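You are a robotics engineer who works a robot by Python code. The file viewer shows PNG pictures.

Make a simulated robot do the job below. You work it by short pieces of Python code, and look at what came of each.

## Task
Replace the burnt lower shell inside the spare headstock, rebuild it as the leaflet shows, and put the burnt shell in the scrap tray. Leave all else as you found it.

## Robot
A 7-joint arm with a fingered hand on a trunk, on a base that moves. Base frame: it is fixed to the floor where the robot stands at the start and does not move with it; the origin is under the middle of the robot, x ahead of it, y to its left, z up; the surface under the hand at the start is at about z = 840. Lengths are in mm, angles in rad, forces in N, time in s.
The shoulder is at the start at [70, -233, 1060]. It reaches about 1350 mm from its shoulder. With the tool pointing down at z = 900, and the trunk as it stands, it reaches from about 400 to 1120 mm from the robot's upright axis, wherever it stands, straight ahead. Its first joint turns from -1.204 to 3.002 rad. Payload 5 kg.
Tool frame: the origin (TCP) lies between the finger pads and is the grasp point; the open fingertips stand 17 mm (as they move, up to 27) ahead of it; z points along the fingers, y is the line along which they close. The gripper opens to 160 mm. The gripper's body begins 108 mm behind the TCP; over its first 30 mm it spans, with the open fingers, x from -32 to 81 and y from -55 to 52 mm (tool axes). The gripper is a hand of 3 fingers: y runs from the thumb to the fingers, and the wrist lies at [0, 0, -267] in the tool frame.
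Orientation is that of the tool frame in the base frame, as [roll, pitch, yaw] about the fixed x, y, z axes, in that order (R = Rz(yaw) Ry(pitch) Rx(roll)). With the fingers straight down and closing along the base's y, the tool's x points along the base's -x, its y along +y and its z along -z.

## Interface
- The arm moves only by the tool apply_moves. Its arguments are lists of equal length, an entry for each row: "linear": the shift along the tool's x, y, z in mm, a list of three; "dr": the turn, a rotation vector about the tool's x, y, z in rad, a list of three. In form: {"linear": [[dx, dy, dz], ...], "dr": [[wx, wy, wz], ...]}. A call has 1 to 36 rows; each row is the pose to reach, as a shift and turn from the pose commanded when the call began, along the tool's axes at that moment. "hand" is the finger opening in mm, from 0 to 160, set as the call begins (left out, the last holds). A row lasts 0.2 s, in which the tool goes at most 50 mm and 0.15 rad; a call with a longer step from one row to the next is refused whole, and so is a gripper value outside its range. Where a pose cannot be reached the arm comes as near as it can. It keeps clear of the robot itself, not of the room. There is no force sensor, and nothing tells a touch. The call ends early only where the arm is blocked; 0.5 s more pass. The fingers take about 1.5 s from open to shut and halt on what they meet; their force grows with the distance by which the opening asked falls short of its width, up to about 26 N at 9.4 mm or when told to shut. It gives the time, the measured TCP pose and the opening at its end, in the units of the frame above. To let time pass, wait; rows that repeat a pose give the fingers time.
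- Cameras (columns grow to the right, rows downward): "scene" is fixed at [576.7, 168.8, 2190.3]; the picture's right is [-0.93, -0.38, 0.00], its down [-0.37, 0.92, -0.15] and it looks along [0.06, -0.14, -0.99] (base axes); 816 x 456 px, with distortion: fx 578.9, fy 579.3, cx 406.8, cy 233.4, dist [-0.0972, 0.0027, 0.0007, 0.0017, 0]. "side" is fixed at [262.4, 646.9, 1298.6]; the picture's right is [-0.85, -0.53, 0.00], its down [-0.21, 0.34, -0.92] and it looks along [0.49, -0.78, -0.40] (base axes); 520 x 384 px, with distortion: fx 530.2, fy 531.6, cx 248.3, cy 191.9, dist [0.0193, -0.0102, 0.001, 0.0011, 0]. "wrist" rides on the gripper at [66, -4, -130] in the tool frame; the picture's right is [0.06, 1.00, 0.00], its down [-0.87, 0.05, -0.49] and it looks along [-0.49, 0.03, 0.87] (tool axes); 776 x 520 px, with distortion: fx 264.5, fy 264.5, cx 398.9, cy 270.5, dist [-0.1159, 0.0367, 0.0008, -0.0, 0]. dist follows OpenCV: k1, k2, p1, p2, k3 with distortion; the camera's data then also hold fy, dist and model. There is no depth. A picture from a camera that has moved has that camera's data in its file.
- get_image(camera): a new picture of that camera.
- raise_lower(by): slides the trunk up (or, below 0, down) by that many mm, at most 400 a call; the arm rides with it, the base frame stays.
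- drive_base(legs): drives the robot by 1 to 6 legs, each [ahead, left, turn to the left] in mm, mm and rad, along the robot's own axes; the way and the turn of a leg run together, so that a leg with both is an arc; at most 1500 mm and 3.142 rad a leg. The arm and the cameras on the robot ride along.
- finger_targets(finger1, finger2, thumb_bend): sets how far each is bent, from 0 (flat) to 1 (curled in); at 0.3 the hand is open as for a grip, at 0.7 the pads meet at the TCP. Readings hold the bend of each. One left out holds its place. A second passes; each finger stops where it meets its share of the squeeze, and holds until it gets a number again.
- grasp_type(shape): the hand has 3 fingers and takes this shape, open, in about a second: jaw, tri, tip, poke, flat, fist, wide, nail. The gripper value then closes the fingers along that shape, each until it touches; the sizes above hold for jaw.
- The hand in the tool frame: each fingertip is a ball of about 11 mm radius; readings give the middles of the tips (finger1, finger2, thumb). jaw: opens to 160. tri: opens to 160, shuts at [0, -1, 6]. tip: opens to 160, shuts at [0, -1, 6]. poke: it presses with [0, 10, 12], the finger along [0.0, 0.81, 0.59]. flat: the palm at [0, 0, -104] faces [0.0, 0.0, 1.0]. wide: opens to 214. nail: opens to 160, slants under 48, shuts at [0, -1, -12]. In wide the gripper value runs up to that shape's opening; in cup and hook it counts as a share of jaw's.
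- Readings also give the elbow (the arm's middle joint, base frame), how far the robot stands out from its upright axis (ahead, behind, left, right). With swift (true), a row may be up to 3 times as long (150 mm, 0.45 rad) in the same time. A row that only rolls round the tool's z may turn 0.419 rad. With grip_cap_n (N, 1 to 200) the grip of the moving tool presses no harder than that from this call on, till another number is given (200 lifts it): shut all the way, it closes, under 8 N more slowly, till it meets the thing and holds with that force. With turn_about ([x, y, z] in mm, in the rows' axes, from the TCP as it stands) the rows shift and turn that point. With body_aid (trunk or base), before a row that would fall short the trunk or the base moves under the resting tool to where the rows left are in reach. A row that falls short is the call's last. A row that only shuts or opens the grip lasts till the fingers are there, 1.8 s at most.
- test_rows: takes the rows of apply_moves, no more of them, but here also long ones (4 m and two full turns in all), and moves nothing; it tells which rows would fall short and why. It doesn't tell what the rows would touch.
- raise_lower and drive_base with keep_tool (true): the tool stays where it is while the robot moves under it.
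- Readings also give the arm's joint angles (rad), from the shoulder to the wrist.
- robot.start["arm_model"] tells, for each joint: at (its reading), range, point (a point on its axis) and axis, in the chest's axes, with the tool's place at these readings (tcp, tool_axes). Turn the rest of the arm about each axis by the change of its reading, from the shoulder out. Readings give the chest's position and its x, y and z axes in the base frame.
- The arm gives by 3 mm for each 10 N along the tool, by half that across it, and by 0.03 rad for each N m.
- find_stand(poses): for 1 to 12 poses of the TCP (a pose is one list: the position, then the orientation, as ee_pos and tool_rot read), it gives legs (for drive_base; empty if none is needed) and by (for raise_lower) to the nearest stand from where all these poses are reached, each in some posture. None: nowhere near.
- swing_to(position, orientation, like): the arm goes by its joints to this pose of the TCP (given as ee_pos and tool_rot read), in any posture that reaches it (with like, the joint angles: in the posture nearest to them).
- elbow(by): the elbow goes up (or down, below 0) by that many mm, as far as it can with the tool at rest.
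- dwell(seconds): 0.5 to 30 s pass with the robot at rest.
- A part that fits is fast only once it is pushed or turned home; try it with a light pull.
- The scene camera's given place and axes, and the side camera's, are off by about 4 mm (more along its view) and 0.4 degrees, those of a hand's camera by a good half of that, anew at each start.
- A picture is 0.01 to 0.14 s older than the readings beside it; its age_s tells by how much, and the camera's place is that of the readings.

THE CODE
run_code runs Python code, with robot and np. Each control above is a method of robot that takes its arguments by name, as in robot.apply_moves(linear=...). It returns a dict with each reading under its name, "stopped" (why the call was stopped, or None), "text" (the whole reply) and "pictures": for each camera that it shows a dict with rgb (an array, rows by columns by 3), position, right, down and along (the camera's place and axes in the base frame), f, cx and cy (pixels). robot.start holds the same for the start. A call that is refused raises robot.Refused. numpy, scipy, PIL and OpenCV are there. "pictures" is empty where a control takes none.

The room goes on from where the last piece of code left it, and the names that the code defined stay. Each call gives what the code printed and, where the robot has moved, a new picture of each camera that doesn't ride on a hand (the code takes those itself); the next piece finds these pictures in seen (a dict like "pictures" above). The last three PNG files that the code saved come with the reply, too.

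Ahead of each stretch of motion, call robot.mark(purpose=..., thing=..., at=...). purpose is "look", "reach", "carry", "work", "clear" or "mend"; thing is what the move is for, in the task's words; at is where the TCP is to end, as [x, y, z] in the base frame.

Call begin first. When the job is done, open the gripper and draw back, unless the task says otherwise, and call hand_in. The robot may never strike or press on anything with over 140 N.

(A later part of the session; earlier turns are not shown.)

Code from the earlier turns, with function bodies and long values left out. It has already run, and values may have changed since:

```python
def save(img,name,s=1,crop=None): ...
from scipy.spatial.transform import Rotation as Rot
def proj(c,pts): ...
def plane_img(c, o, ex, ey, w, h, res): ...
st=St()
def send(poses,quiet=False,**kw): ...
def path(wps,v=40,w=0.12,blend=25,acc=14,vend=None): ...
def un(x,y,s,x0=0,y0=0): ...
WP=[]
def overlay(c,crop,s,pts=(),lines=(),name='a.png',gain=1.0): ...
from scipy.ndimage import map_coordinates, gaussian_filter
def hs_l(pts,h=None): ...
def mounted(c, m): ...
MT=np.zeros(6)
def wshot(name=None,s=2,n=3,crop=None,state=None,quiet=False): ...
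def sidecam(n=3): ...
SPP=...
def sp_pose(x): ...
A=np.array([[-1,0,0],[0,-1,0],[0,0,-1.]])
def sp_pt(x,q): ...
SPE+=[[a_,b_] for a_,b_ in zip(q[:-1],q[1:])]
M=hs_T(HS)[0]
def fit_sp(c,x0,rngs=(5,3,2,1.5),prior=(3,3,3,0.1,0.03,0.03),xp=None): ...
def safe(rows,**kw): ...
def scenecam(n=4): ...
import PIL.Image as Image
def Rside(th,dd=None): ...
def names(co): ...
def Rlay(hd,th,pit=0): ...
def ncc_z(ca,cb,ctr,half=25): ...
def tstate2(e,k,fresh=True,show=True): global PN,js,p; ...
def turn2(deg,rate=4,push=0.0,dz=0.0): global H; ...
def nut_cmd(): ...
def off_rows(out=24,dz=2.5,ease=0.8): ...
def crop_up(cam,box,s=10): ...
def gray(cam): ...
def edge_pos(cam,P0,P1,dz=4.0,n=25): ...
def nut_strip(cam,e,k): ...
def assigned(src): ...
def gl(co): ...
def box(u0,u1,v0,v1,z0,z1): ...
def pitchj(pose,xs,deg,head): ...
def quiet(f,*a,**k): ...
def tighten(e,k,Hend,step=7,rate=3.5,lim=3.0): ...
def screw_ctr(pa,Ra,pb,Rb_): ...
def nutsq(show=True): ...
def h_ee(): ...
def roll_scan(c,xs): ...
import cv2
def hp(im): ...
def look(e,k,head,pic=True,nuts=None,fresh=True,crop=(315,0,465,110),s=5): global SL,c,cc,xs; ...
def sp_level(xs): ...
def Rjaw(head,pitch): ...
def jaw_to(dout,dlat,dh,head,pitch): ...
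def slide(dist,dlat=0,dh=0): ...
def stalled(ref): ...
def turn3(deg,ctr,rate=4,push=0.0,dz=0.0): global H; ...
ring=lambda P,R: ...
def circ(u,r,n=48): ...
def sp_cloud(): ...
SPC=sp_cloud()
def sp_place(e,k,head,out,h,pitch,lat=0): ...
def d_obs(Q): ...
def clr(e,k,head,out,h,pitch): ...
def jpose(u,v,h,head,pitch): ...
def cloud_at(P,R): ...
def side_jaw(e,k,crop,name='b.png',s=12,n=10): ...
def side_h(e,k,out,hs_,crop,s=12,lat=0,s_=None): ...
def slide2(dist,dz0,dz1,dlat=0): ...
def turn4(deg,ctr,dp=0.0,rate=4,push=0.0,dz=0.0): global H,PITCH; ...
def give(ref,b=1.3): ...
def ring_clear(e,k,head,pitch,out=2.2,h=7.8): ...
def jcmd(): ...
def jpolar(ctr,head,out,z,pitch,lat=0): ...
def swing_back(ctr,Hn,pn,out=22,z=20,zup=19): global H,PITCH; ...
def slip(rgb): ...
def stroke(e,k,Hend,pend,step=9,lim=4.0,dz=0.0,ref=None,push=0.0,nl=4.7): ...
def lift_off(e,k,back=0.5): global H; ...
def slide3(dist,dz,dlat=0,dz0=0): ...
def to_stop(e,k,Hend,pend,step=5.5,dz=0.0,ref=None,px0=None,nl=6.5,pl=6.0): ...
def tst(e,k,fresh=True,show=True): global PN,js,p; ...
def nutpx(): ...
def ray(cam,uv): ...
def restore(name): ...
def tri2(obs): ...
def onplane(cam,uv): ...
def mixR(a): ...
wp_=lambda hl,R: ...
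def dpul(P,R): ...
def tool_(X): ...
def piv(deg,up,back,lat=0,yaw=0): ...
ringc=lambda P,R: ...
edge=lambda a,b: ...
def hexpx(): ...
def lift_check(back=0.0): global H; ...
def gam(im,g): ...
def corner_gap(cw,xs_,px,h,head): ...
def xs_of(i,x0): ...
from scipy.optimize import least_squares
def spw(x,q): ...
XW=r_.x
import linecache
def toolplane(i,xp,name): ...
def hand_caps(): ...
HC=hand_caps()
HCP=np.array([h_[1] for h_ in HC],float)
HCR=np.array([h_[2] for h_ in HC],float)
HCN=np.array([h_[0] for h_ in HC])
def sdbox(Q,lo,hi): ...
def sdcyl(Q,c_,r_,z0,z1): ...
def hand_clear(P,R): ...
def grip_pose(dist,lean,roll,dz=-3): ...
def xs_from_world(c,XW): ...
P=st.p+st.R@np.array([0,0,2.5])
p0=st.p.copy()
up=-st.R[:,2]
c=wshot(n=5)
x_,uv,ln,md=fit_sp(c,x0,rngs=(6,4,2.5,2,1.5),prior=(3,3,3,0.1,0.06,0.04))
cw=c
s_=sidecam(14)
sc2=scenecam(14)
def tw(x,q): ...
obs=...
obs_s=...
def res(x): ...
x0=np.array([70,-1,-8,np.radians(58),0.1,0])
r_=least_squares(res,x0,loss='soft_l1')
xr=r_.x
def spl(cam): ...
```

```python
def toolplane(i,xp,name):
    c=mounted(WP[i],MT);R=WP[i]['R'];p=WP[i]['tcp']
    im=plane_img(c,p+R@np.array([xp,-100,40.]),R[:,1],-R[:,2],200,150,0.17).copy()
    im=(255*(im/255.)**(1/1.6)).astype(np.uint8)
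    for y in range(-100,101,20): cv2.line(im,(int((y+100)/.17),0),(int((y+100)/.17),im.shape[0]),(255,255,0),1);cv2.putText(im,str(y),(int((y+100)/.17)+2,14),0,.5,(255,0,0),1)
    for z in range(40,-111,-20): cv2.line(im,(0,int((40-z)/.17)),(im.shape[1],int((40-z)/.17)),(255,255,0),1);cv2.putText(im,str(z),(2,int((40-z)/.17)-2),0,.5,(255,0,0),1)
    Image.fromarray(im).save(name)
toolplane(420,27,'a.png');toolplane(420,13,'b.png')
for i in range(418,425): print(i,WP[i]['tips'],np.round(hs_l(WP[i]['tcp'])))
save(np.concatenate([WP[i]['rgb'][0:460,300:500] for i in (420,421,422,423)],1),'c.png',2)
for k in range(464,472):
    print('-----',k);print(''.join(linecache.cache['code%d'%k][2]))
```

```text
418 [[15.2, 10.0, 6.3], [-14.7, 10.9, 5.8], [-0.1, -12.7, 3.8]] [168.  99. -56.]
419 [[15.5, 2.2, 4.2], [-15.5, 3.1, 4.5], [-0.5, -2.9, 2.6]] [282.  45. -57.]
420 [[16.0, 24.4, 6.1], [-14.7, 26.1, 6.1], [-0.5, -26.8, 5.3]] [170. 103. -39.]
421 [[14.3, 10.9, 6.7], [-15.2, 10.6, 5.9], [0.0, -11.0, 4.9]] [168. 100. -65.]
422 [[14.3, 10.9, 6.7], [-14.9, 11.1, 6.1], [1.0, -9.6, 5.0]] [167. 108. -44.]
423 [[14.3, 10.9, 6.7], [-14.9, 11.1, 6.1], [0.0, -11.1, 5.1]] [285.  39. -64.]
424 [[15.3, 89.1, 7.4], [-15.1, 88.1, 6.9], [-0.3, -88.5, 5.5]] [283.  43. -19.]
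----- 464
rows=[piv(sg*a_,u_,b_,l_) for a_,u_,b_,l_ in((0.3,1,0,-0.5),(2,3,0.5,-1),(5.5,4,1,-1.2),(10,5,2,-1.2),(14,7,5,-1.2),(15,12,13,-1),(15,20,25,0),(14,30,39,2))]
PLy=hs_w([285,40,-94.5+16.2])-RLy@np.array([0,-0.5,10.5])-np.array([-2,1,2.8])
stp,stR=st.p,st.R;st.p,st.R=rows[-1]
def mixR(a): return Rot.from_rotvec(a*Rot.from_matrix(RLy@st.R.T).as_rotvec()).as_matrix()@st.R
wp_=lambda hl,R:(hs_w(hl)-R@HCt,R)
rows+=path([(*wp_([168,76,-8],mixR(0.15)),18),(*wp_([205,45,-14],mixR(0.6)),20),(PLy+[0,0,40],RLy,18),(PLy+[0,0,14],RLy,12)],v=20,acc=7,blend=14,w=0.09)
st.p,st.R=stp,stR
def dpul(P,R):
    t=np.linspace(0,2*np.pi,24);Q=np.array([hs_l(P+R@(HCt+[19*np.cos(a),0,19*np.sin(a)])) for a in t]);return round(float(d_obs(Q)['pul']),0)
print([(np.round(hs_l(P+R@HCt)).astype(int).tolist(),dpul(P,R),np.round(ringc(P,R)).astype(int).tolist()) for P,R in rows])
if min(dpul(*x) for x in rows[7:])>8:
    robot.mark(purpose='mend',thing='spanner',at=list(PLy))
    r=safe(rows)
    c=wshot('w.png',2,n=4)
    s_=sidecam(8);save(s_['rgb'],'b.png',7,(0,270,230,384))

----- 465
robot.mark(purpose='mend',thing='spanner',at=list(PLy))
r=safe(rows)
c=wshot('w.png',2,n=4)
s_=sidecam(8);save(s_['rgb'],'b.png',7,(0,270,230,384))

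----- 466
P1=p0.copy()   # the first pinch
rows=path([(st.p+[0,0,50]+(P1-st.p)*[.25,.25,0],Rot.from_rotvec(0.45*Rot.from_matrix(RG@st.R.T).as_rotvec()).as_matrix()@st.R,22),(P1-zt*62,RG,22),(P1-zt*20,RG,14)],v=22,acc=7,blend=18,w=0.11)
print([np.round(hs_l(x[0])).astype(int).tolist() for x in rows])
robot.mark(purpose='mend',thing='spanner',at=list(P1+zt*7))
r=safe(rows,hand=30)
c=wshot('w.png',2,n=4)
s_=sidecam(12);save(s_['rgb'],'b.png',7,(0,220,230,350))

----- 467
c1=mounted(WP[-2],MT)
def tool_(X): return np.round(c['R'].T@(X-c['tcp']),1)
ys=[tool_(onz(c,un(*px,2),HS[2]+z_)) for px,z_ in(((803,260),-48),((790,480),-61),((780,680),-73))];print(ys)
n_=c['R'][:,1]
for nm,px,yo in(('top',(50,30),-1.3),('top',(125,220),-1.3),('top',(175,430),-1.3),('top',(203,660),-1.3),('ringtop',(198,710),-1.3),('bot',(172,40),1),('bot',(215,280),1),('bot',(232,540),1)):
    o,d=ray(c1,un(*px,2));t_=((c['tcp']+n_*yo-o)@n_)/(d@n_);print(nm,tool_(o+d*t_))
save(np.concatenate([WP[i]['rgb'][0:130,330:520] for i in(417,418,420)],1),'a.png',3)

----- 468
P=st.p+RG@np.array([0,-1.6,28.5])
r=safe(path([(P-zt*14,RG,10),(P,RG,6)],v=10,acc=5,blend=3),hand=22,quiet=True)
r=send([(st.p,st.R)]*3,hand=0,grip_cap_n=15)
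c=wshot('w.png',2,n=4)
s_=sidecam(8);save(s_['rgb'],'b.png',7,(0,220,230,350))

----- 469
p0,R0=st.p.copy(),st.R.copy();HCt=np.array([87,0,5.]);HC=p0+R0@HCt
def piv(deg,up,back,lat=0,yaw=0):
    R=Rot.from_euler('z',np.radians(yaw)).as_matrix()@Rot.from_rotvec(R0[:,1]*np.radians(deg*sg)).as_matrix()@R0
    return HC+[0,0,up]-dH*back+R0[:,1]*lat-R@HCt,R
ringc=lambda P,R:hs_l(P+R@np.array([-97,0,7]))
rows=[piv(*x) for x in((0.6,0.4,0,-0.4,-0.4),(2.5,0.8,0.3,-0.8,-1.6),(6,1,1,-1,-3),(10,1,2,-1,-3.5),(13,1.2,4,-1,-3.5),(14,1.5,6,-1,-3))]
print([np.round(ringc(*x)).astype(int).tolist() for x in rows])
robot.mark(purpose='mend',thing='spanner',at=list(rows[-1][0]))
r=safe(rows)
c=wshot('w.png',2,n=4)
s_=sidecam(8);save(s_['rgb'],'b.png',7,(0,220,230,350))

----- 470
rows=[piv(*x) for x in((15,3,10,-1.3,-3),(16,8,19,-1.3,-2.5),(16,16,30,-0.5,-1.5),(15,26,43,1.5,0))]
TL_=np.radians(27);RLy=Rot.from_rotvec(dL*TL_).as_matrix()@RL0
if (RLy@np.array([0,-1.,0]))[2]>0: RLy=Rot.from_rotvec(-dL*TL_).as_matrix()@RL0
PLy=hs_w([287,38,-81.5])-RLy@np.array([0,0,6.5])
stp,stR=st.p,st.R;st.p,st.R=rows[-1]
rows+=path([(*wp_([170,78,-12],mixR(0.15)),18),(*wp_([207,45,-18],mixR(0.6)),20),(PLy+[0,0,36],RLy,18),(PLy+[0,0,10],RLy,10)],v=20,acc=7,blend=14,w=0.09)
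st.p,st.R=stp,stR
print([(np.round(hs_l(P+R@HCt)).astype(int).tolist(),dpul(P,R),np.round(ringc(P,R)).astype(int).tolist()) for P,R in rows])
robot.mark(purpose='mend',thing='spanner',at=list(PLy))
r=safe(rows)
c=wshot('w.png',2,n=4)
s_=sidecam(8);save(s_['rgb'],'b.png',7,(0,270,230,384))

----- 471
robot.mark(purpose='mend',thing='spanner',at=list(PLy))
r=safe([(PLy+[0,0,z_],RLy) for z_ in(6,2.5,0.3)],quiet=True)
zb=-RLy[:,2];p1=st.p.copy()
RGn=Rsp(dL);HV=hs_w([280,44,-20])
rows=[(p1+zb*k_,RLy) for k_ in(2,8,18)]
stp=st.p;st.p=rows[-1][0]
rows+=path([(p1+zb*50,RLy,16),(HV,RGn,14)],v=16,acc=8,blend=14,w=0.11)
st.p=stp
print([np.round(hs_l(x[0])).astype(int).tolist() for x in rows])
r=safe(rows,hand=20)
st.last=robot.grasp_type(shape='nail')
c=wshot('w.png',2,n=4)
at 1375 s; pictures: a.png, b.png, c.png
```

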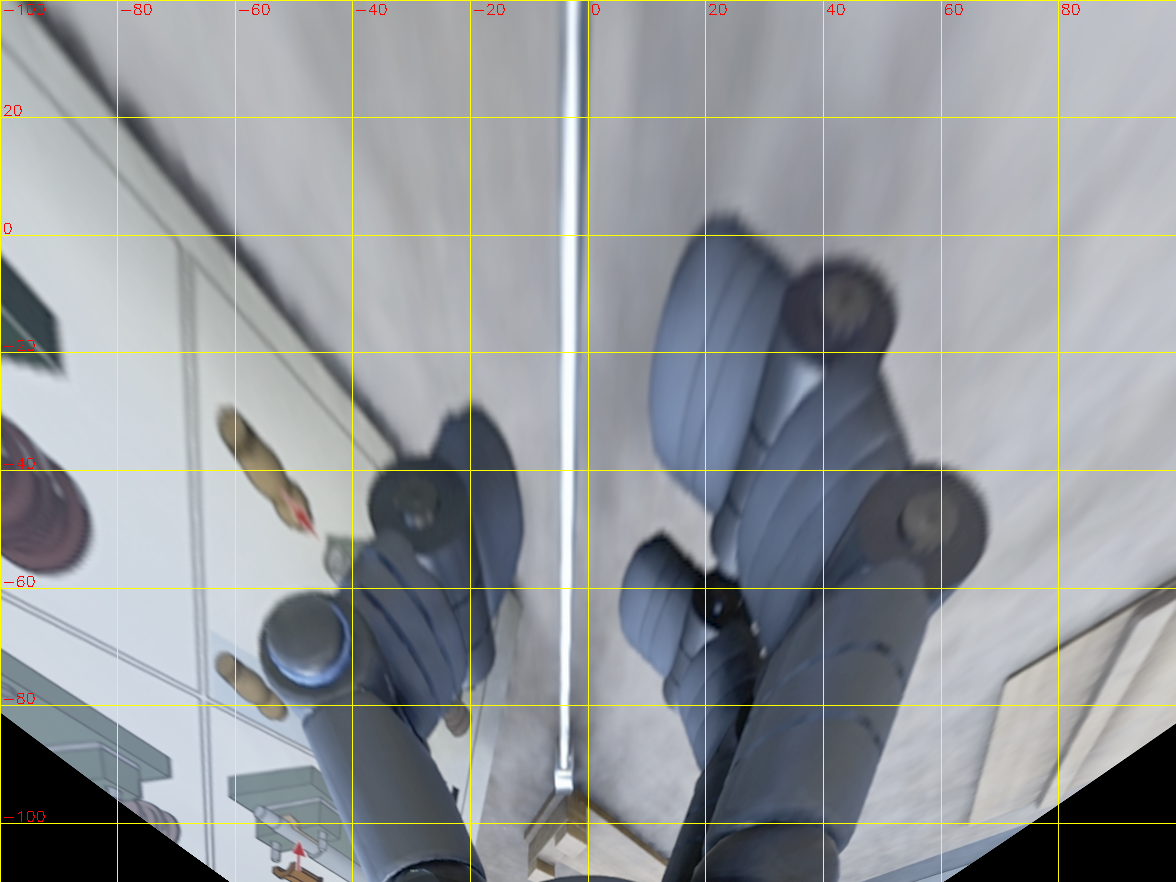

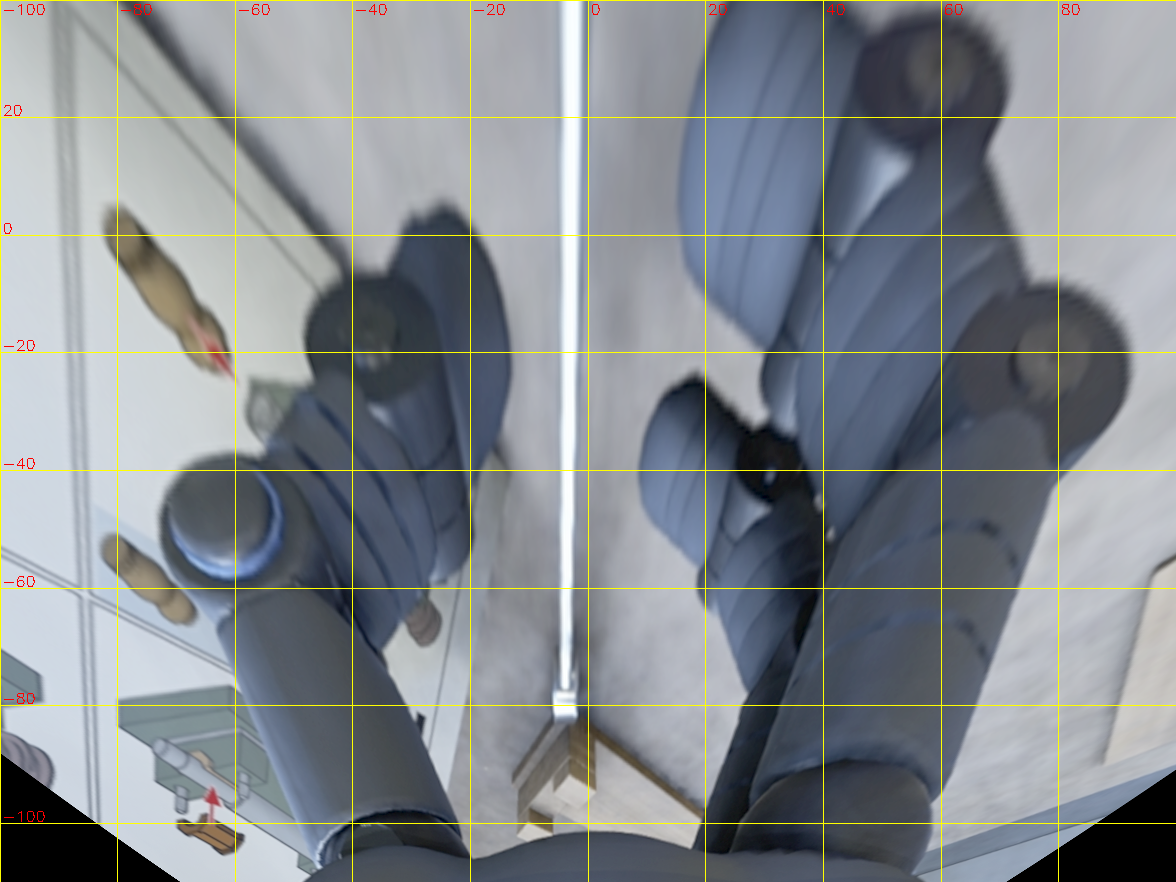

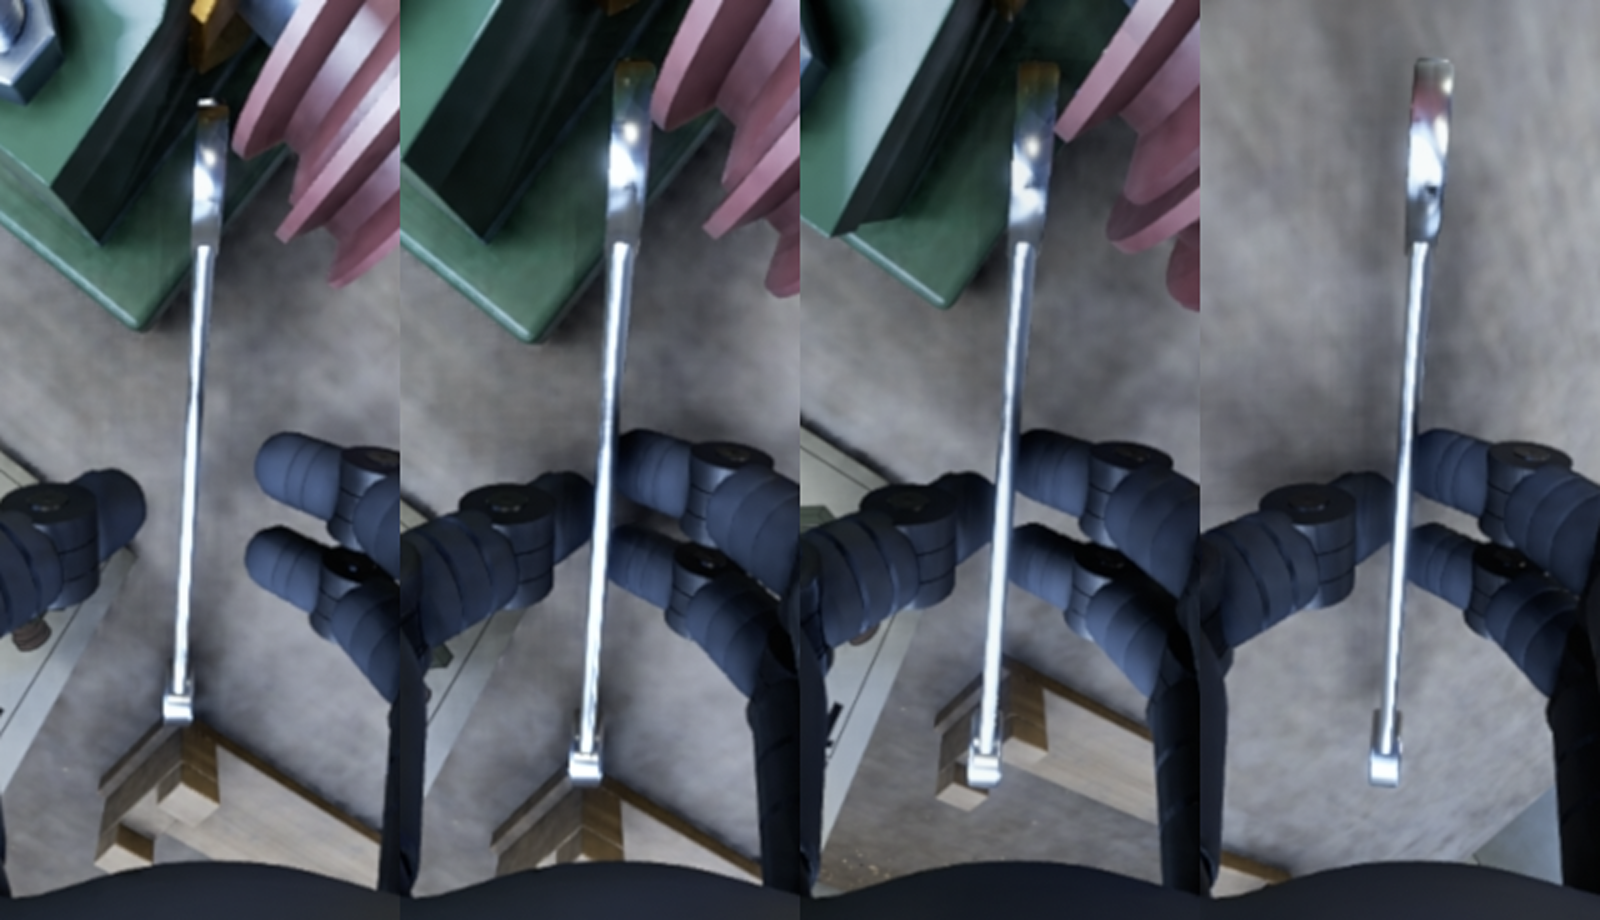

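```python
robot.mark(purpose='mend',thing='spanner',at=list(p0))
r=send([(p0+up*z_,st.R) for z_ in(7.5,5,3,1.5,1)],hand=0,grip_cap_n=4)
c=wshot(n=4);a1=c['rgb'][0:420,300:500]
r=send([(st.p,st.R)]*2,hand=27)
c=wshot(n=5);a2=c['rgb'][0:420,300:500]
c['sm']=[gaussian_filter(c['rgb'][...,k_].astype(float),0.5) for k_ in range(3)]
x0=np.array([70,-0.5,-11,np.radians(20),np.radians(5),0])
x_,uv,ln,md=fit_sp(c,x0,rngs=(6,4,2.5,2,1.5),prior=(3,3,3,0.1,0.04,0.04));print(x_[:3],np.degrees(x_[3:]),md,[sp_pt(x_,[-480+d_,188,-82.7]) for d_ in(56,71,86)])
save(np.concatenate([WP[447]['rgb'][0:420,300:500],a1,a2],1),'a.png',2.5)
overlay(c,(280,0,520,420),3,pts=[uv],lines=ln,name='sp.png')
```

```text
t 1376.5 pos [670.5  58.4 902.6] H [-12.47  67.45 902.6 ] err [-0.42  1.5   5.05] rot err [-4.  -2.7 -2.1] open 8.0 stop None
   tips [[14.7, 14.2, -10.5], [-15.0, 10.1, -13.8], [0.3, -18.5, -13.4]] q [1.815, 0.236, -2.339, 1.388, -1.316, 0.553, 0.101]
pic 450 tcp local [-12.94  72.18 -32.22] off cmd [2.42 0.56 5.28] rot [-2.7 -3.4 -4.7]
t 1378.2 pos [670.9  58.3 900.4] H [-12.48  67.86 900.4 ] err [-0.02  1.4   2.85] rot err [-3.7 -0.7 -1.9] open 27.4 stop None
   tips [[15.1, 24.2, -12.9], [-15.1, 24.6, -11.3], [0.6, -26.0, -13.2]] q [1.813, 0.237, -2.34, 1.391, -1.314, 0.55, 0.103]
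pic 451 tcp local [-14.38  71.35 -34.14] off cmd [ 0.97 -0.27  3.36] rot [-3.4 -3.9 -0.9]
[70.5   0.05 -8.55] [18.79  5.5   1.03] 0.3587529559114072 [array([14.78, -0.17, -2.67]), array([-0.15, -0.67, -1.31]), array([-15.08,  -1.17,   0.06])]
at 1378 s; pictures: scene, side, a.png, sp.png
```

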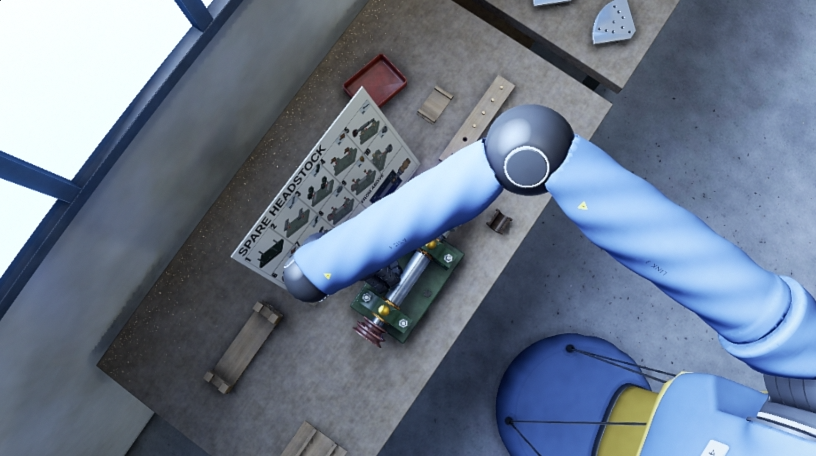

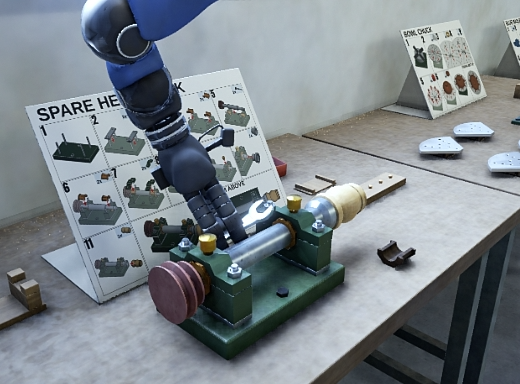

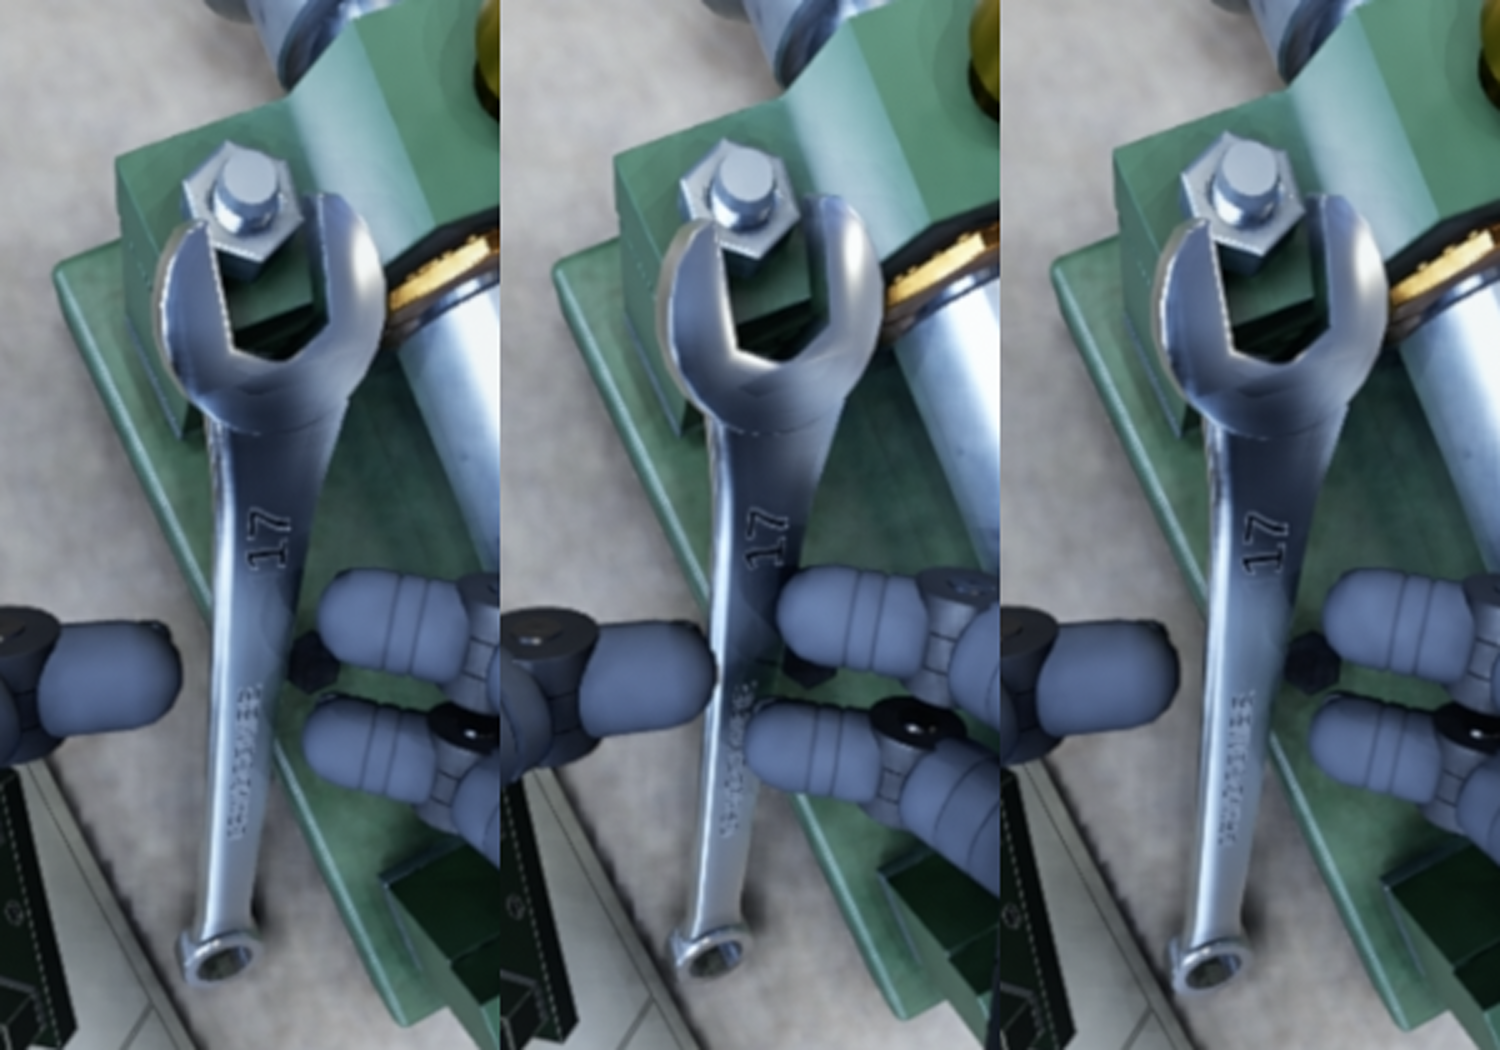

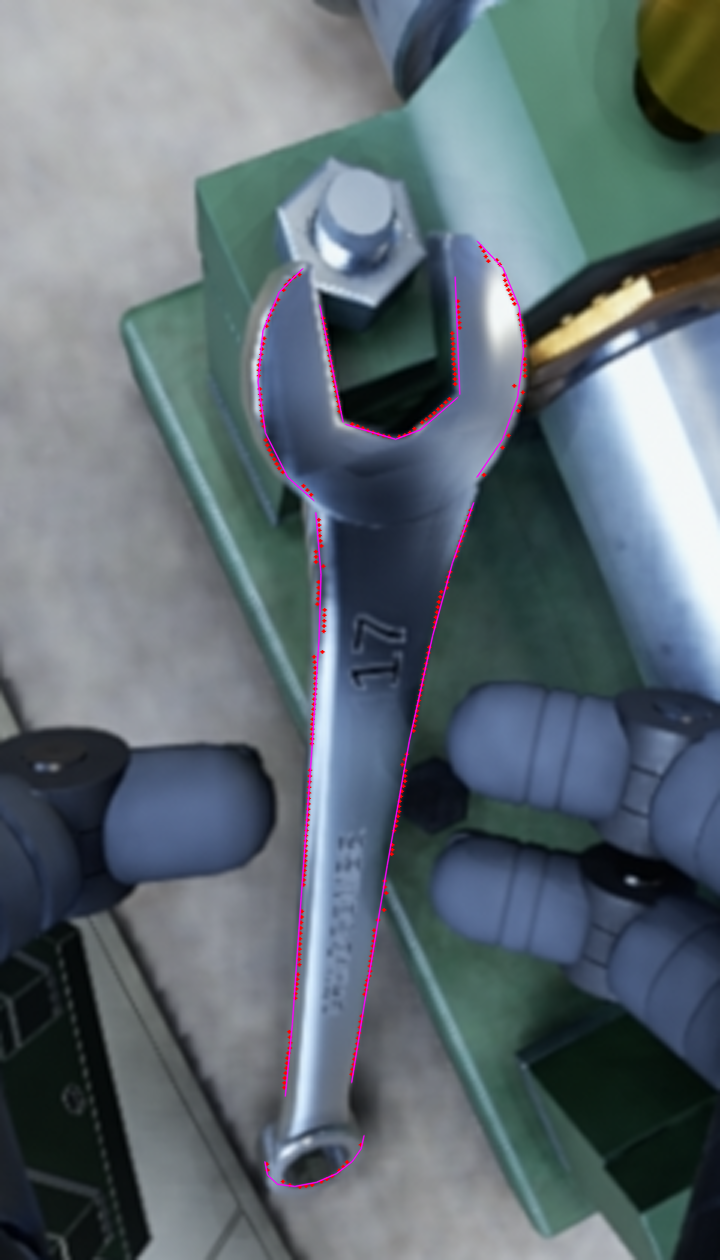

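```python
def hand_caps(chf,cht):
    out=[]
    for nm,x,ch in (('f1',15,chf),('f2',-15,chf),('th',0,cht)):
        for a,b in zip(ch[:-1],ch[1:]):
            for s in np.linspace(0,1,6):
                q=np.array(a)*(1-s)+np.array(b)*s
                for dx in(-2,2): out.append((nm,[x+dx,q[0],q[1]],q[2]))
    for x in(-32,0,40,81):
        for y in(-55,0,52):
            for z in(-108,-138,-170): out.append(('body',[x,y,z],0))
    return out
def use_hand(kind):
    global HC,HCP,HCR,HCN
    HC=hand_caps(*dict(nail=([(24,-12,11),(47,-20,11),(68,-53,13),(42,-105,15)],[(-25,-13,11),(-48,-19,11),(-69,-53,14),(-35,-105,16)]),
      jaw=([(25,6,11),(42,-12,11),(58,-48,13),(42,-105,15)],[(-27,5,11),(-38,-16,11),(-61,-48,14),(-35,-105,16)]),
      open=([(91,6,12),(88,-20,12),(80,-55,14),(42,-105,15)],[(-92,5,12),(-90,-20,12),(-80,-55,14),(-35,-105,16)]))[kind])
    HCP=np.array([h_[1] for h_ in HC],float);HCR=np.array([h_[2] for h_ in HC],float);HCN=np.array([h_[0] for h_ in HC])
# spanner's place from the last fit
Rw=c['R']@sp_pose(x_)[0]@A;XW2=np.concatenate([hs_l(c['tcp']+c['R']@x_[:3]),Rot.from_matrix(M.T@Rw).as_rotvec()]);print(XW,XW2)
XW=XW2;Rs_=M@Rot.from_rotvec(XW[3:]).as_matrix();axj=-Rs_[:,0];print('slope',np.degrees(np.arcsin(axj[2])))
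use_hand('jaw')
for dist in(84,78,72):
    for lean in(28,24):
        for roll in(-2,2,6):
            P,R=grip_pose(dist,lean,roll,dz=4.5);hc=hand_clear(P,R)
            print(dist,lean,roll,{k:v[0] for k,v in hc.items()},np.round(np.degrees(Rot.from_matrix(R.T@Rs_@A.T).as_rotvec()),1))
PG,Rg=grip_pose(78,26,3,dz=4.5)
use_hand('open')
for b in(50,60,70,80): print(b,np.round(hs_l(PG+[0,0,b])),{k:v[0] for k,v in hand_clear(PG+[0,0,b],Rg).items()},{k:v[0] for k,v in hand_clear(PG+[0,0,b]+Rg[:,2]*10,Rg).items()})
```

```text
[-69.72  49.     5.81   0.06   0.52   0.38] [-70.76  46.58   1.23   0.08   0.53   0.39]
slope 28.45339403179749
84 28 -2 {'Pblk': -2.5, 'Cblk': 50.7, 'nuts': -0.3, 'oil': 28.0, 'spin': 6.7, 'base': 7.2, 'leaf': 29.2} [13.7  0.5 -0. ]
84 28 2 {'Pblk': -3.2, 'Cblk': 49.9, 'nuts': -3.2, 'oil': 24.7, 'spin': 3.3, 'base': 5.6, 'leaf': 33.2} [ 9.7  0.5 -0.1]
84 28 6 {'Pblk': -5.6, 'Cblk': 49.0, 'nuts': -3.8, 'oil': 22.2, 'spin': -0.3, 'base': 4.0, 'leaf': 37.3} [ 5.7  0.4 -0.1]
84 24 -2 {'Pblk': 0.6, 'Cblk': 50.2, 'nuts': 4.0, 'oil': 28.4, 'spin': 5.7, 'base': 8.3, 'leaf': 31.1} [13.7  4.4 -0.4]
84 24 2 {'Pblk': -0.1, 'Cblk': 49.5, 'nuts': 1.3, 'oil': 25.0, 'spin': 2.3, 'base': 6.6, 'leaf': 35.3} [ 9.7  4.4 -0.5]
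84 24 6 {'Pblk': -1.7, 'Cblk': 48.8, 'nuts': 0.1, 'oil': 22.4, 'spin': -1.4, 'base': 5.0, 'leaf': 39.6} [ 5.7  4.4 -0.7]
78 28 -2 {'Pblk': 2.6, 'Cblk': 45.9, 'nuts': 4.6, 'oil': 28.8, 'spin': 5.0, 'base': 10.1, 'leaf': 32.5} [13.7  0.5 -0. ]
78 28 2 {'Pblk': 2.2, 'Cblk': 45.1, 'nuts': 2.1, 'oil': 25.6, 'spin': 2.1, 'base': 8.5, 'leaf': 36.5} [ 9.7  0.5 -0.1]
78 28 6 {'Pblk': -0.0, 'Cblk': 44.3, 'nuts': 1.5, 'oil': 23.1, 'spin': -1.3, 'base': 6.9, 'leaf': 40.7} [ 5.7  0.4 -0.1]
78 24 -2 {'Pblk': 5.9, 'Cblk': 45.5, 'nuts': 8.9, 'oil': 29.4, 'spin': 4.0, 'base': 11.1, 'leaf': 34.5} [13.7  4.4 -0.4]
78 24 2 {'Pblk': 4.9, 'Cblk': 44.8, 'nuts': 6.9, 'oil': 26.3, 'spin': 1.1, 'base': 9.5, 'leaf': 38.7} [ 9.7  4.4 -0.5]
78 24 6 {'Pblk': 3.8, 'Cblk': 44.0, 'nuts': 5.8, 'oil': 23.7, 'spin': -2.3, 'base': 7.8, 'leaf': 43.0} [ 5.7  4.4 -0.7]
72 28 -2 {'Pblk': 8.0, 'Cblk': 41.2, 'nuts': 9.8, 'oil': 30.1, 'spin': 3.5, 'base': 12.9, 'leaf': 35.9} [13.7  0.5 -0. ]
72 28 2 {'Pblk': 7.3, 'Cblk': 40.4, 'nuts': 7.7, 'oil': 27.2, 'spin': 0.7, 'base': 11.3, 'leaf': 39.9} [ 9.7  0.5 -0.1]
72 28 6 {'Pblk': 5.1, 'Cblk': 39.5, 'nuts': 7.1, 'oil': 24.4, 'spin': -2.4, 'base': 9.8, 'leaf': 44.1} [ 5.7  0.4 -0.1]
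72 24 -2 {'Pblk': 11.4, 'Cblk': 40.8, 'nuts': 14.2, 'oil': 31.0, 'spin': 2.7, 'base': 14.0, 'leaf': 37.8} [13.7  4.4 -0.4]
72 24 2 {'Pblk': 9.6, 'Cblk': 40.1, 'nuts': 12.6, 'oil': 28.2, 'spin': -0.2, 'base': 12.3, 'leaf': 42.0} [ 9.7  4.4 -0.5]
72 24 6 {'Pblk': 7.1, 'Cblk': 39.3, 'nuts': 11.6, 'oil': 25.4, 'spin': -3.3, 'base': 10.7, 'leaf': 46.3} [ 5.7  4.4 -0.7]
50 [-6. 75. 18.] {'Pblk': 6.6, 'Cblk': 71.4, 'nuts': 30.4, 'oil': 5.4, 'spin': -14.5, 'base': 54.5, 'leaf': 24.4} {'Pblk': 7.0, 'Cblk': 67.2, 'nuts': 29.0, 'oil': 6.4, 'spin': -22.8, 'base': 45.5, 'leaf': 21.1}
60 [-6. 75. 28.] {'Pblk': 10.4, 'Cblk': 72.3, 'nuts': 35.5, 'oil': 8.0, 'spin': -4.5, 'base': 64.5, 'leaf': 29.4} {'Pblk': 10.9, 'Cblk': 67.3, 'nuts': 34.1, 'oil': 8.8, 'spin': -13.2, 'base': 55.5, 'leaf': 26.1}
70 [-6. 75. 38.] {'Pblk': 14.2, 'Cblk': 74.3, 'nuts': 40.2, 'oil': 11.0, 'spin': 5.5, 'base': 74.5, 'leaf': 34.4} {'Pblk': 14.7, 'Cblk': 68.3, 'nuts': 39.2, 'oil': 11.9, 'spin': -3.3, 'base': 65.5, 'leaf': 31.1}
80 [-6. 75. 48.] {'Pblk': 18.6, 'Cblk': 77.4, 'nuts': 42.9, 'oil': 14.5, 'spin': 15.5, 'base': 84.5, 'leaf': 39.4} {'Pblk': 18.4, 'Cblk': 70.6, 'nuts': 42.9, 'oil': 15.0, 'spin': 6.6, 'base': 75.5, 'leaf': 36.1}
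at 1378 s; pictures: none, as the robot has not moved
```

```python
cw=wshot(n=6);s_=sidecam(16)
xr=x_.copy()
overlay(s_,(215,185,285,240),18,lines=spl(s_),name='b.png')
x2=x_.copy();dd=(x_[:3]-np.array([66,-4,-130]));x2[:3]-=dd/np.linalg.norm(dd)*4;xr=x2
overlay(s_,(215,185,285,240),18,lines=spl(s_)+[proj(s_,[cw['tcp']+cw['R']@(np.array(t_)+11*np.array([np.cos(a),0,np.sin(a)])) for a in np.linspace(0,6.3,30)]) for t_ in cw['tips'][:2]],name='c.png')
```

```text
pic 452 tcp local [-14.37  71.29 -34.24] off cmd [ 0.99 -0.32  3.26] rot [-3.1 -4.3  0. ]
at 1379 s; pictures: b.png, c.png
```

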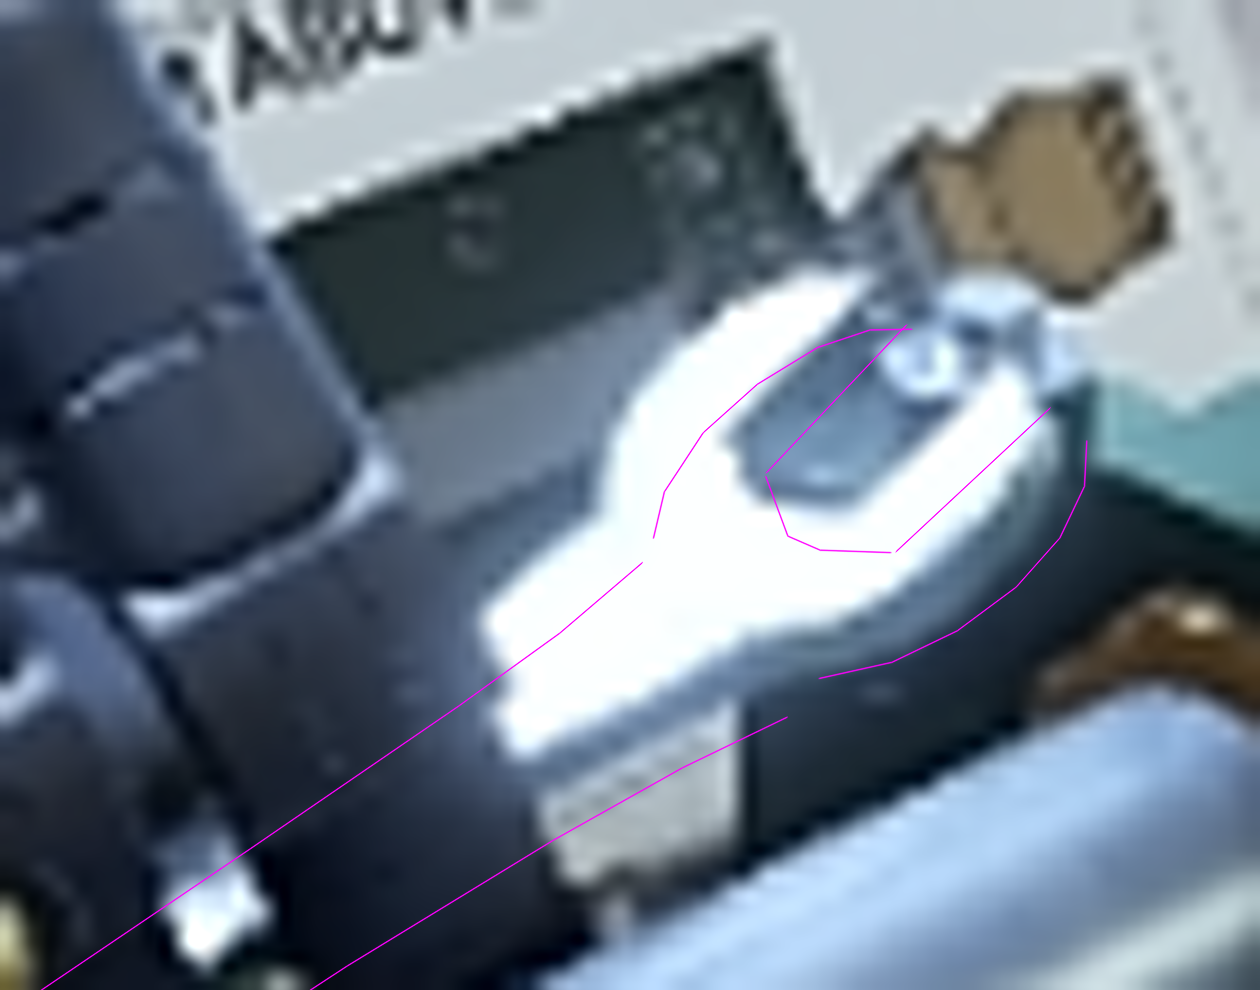

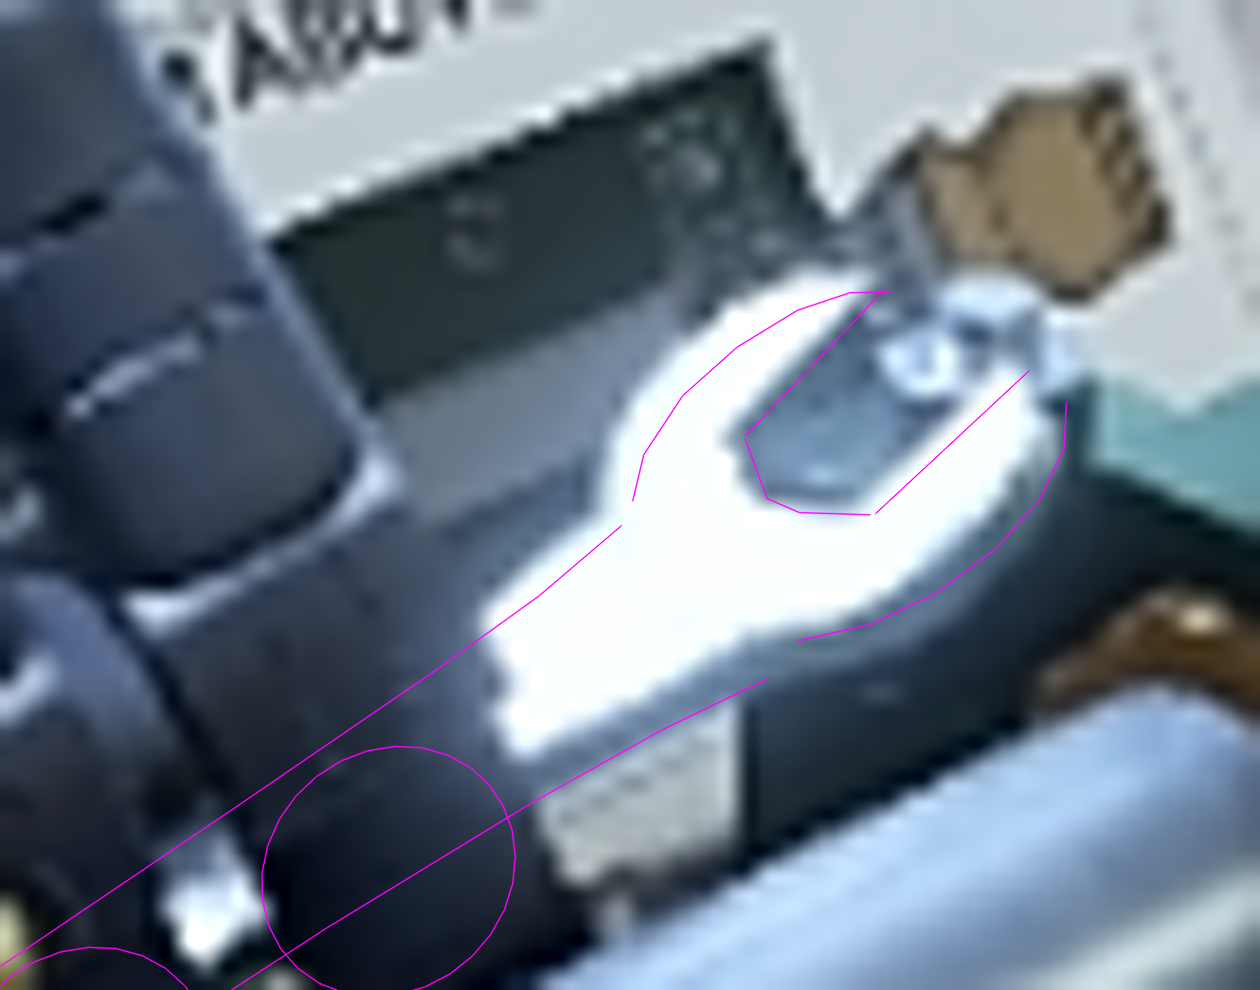

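```python
PG,Rg=grip_pose(76,26,3,dz=6.5);off=np.array([-0.5,1.0,2.8]);PGc=PG-off
HV=PGc+[0,0,88]
rows=path([(st.p-st.R[:,2]*30,st.R,14),(HV,Rg,20)],v=16,acc=7,blend=12,w=0.06)
use_hand('nail');print([min(v[0] for v in hand_clear(P+off,R).values()) for P,R in rows])
robot.mark(purpose='mend',thing='spanner',at=list(PGc))
r=safe(rows)
st.last=robot.grasp_type(shape='jaw')
rows=path([(PGc-Rg[:,2]*66+[0,0,14],Rg,4),(PGc-Rg[:,2]*45,Rg,10),(PGc-Rg[:,2]*22,Rg,10)],v=4,acc=5,blend=8)
use_hand('open');print([min(v[0] for v in hand_clear(P+off,R).values()) for P,R in rows])
use_hand('jaw');print([min(v[0] for v in hand_clear(P+off,R).values()) for P,R in rows])
r=safe(rows,hand=28,grip_cap_n=8)
c=wshot(n=5)
c['sm']=[gaussian_filter(c['rgb'][...,k_].astype(float),0.5) for k_ in range(3)]
x0=xs_from_world(c,XW);print(x0[:3],np.degrees(x0[3:]))
x_,uv,ln,md=fit_sp(c,x0,rngs=(4,2.5,2,1.5),prior=(3,3,2,0.03,0.02,0.04));print(x_[:3],np.degrees(x_[3:]),md,[sp_pt(x_,[-480+d_,188,-82.7]) for d_ in(61,76,91)])
overlay(c,(280,0,520,400),3,pts=[uv],lines=ln,name='sp.png')
```

```text
[5.5, 13.6, 19.3, 25.8, 33.8, 40.6, 45.8, 48.3]
t 1381.3 pos [673.1  63.8 993.5] H [ -6.63  68.81 993.5 ] err [-2.99  0.61  2.92] rot err [-4.2 -4.9 -3.3] open 27.5 stop None
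   tips [[15.1, 24.2, -12.9], [-15.6, 24.2, -12.0], [0.6, -26.0, -13.2]] q [1.977, 0.161, -2.395, 1.508, -1.344, 0.527, 0.194]
[16.0, 12.5, 9.0, 5.6, 2.4, -0.8, -3.6, -5.5, -6.8, -7.5, -11.5, -20.4, -21.9, -28.8, -27.3, -27.7]
[48.7, 46.5, 43.1, 39.7, 36.4, 33.1, 29.9, 26.9, 24.1, 19.6, 15.6, 11.8, 8.7, 6.8, 5.8, 4.5]
t 1385.9 pos [679.9  73.4 923.9] H [  4.22  73.35 923.9 ] err [-1.28  1.95  1.58] rot err [-2.3 -4.2 -1.2] open 27.6 stop None
   tips [[15.2, 23.8, 6.1], [-15.1, 25.0, 6.1], [-0.5, -25.8, 4.9]] q [1.881, 0.131, -2.414, 1.447, -1.299, 0.483, 0.213]
pic 453 tcp local [  1.72  78.03 -11.33] off cmd [ 0.67 -0.48  1.39] rot [-3.1 -4.9 -2.7]
[76.44 -2.68 23.45] [ 8.49  2.43 -0.6 ]
[75.32 -4.18 24.18] [ 9.48  2.94 -0.68] 0.412530467592652 [array([14.45, -1.97, 27.85]), array([-0.53, -1.85, 28.63]), array([-15.51,  -1.74,  29.42])]
at 1386 s; pictures: scene, side, sp.png
```

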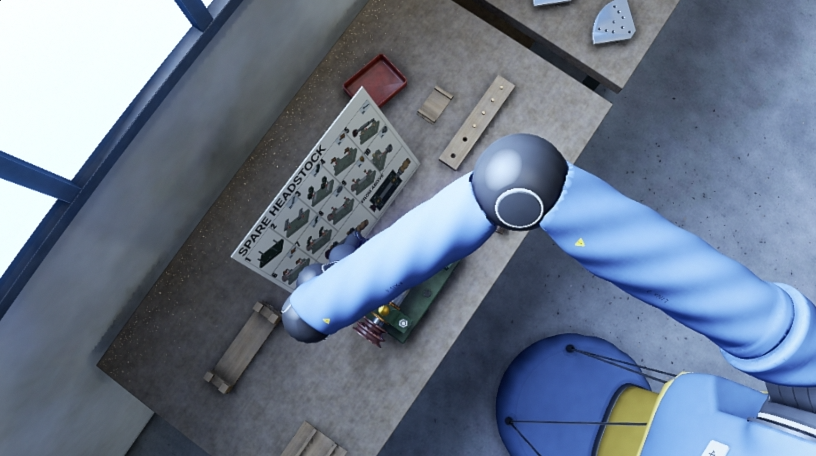

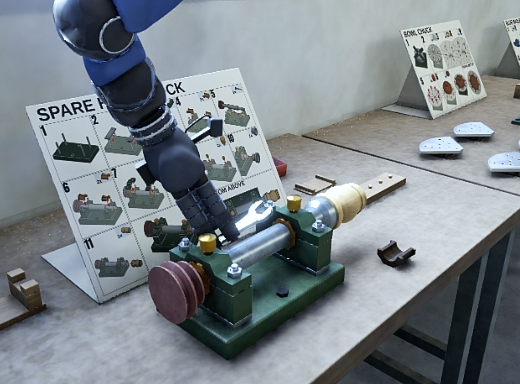

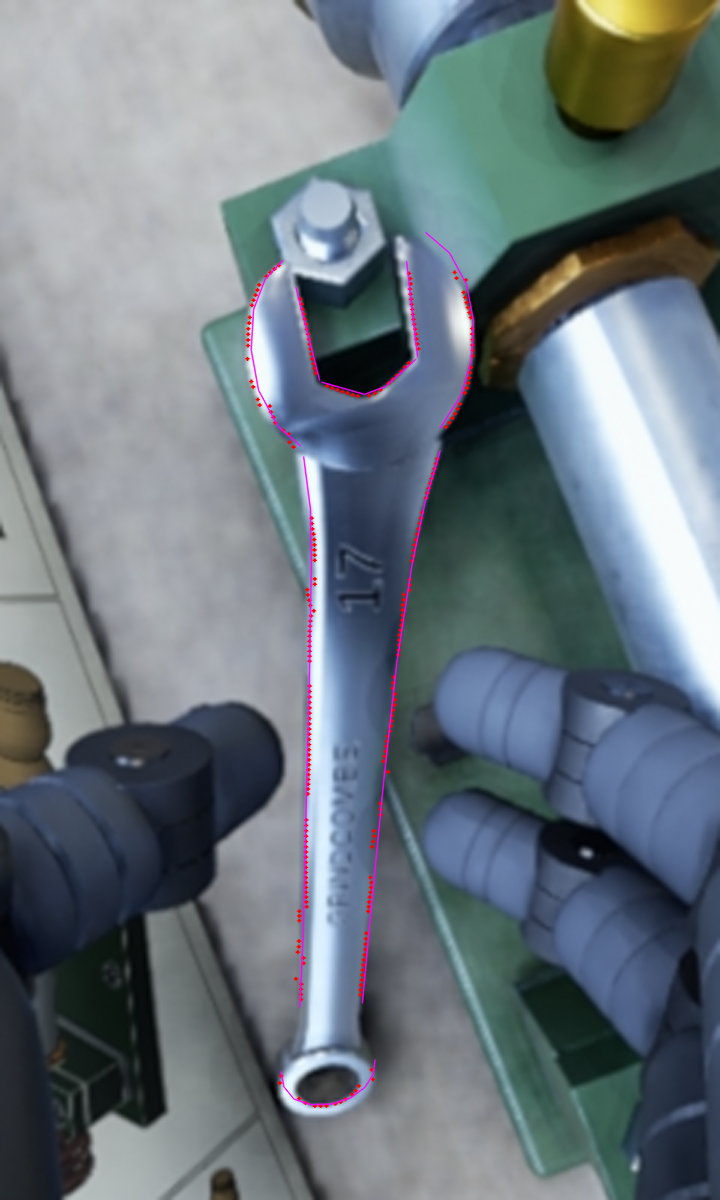

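```python
P=st.p+st.R@np.array([0,-1.0,23.3])
r=safe(path([(P,st.R,7)],v=7,acc=4),hand=26,grip_cap_n=6)
c=wshot(n=5)
c['sm']=[gaussian_filter(c['rgb'][...,k_].astype(float),0.5) for k_ in range(3)]
x0=x_.copy();x0[:3]-=[0,-1,23.3]
x_,uv,ln,md=fit_sp(c,x0,rngs=(4,2.5,2,1.5),prior=(3,3,2,0.03,0.02,0.04));print(x_[:3],np.degrees(x_[3:]),md,[sp_pt(x_,[-480+d_,188,-82.7]) for d_ in(61,76,91)])
print(hand_clear(c['tcp'],c['R']))
a1=c['rgb'][0:420,300:500]
zz=sp_pt(x_,[-480+76,188,-82.7])[2]
if 3.5<zz<7.5:
    r=send([(st.p,st.R)]*3,hand=0,grip_cap_n=6)
    c=wshot(n=5)
    c['sm']=[gaussian_filter(c['rgb'][...,k_].astype(float),0.5) for k_ in range(3)]
    x_,uv,ln,md=fit_sp(c,x_,rngs=(4,2.5,2,1.5),prior=(3,3,2,0.1,0.02,0.04));print(x_[:3],np.degrees(x_[3:]),md,[sp_pt(x_,[-480+d_,188,-82.7]) for d_ in(61,76,91)])
save(np.concatenate([a1,c['rgb'][0:420,300:500]],1),'a.png',3)
s_=sidecam(8);save(s_['rgb'],'b.png',8,(160,170,320,280))
```

```text
t 1387.2 pos [675.8  63.5 904.8] H [ -6.34  71.51 904.8 ] err [-0.78  1.4   3.34] rot err [-2.9 -4.9 -3.8] open 25.8 stop None
   tips [[14.8, 23.5, 5.6], [-15.9, 23.6, 5.8], [0.9, -25.0, 5.2]] q [1.861, 0.145, -2.419, 1.456, -1.285, 0.457, 0.222]
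pic 454 tcp local [ -8.56  74.15 -29.94] off cmd [ 0.5  -1.88  3.65] rot [-2.5 -3.5 -1.2]
[74.01 -3.74  0.01] [ 8.43  3.11 -0.65] 0.3814632162324608 [array([13.14, -1.54,  3.82]), array([-1.84, -1.43,  4.64]), array([-16.81,  -1.32,   5.46])]
{'Pblk': (5.7, np.str_('f2')), 'Cblk': (42.7, np.str_('f1')), 'nuts': (6.8, np.str_('f2')), 'oil': (25.9, np.str_('f2')), 'spin': (0.7, np.str_('f1')), 'base': (10.9, np.str_('f2')), 'leaf': (41.0, np.str_('th'))}
t 1388.7 pos [675.9  63.6 904.3] H [ -6.22  71.59 904.3 ] err [-0.68  1.5   2.84] rot err [-2.9 -4.9 -3.8] open 7.9 stop None
   tips [[14.6, 10.0, 4.7], [-14.7, 14.1, 5.2], [-0.5, -11.2, 2.8]] q [1.859, 0.145, -2.419, 1.454, -1.285, 0.456, 0.222]
pic 455 tcp local [ -8.69  76.55 -31.13] off cmd [0.37 0.52 2.45] rot [-4.9 -3.6 -2. ]
[74.6  -3.37 -1.22] [ 8.73  3.48 -0.89] 0.36392231622873633 [array([13.76, -0.96,  3.01]), array([-1.21, -0.8 ,  3.94]), array([-16.18,  -0.64,   4.86])]
at 1390 s; pictures: scene, side, a.png, b.png
```

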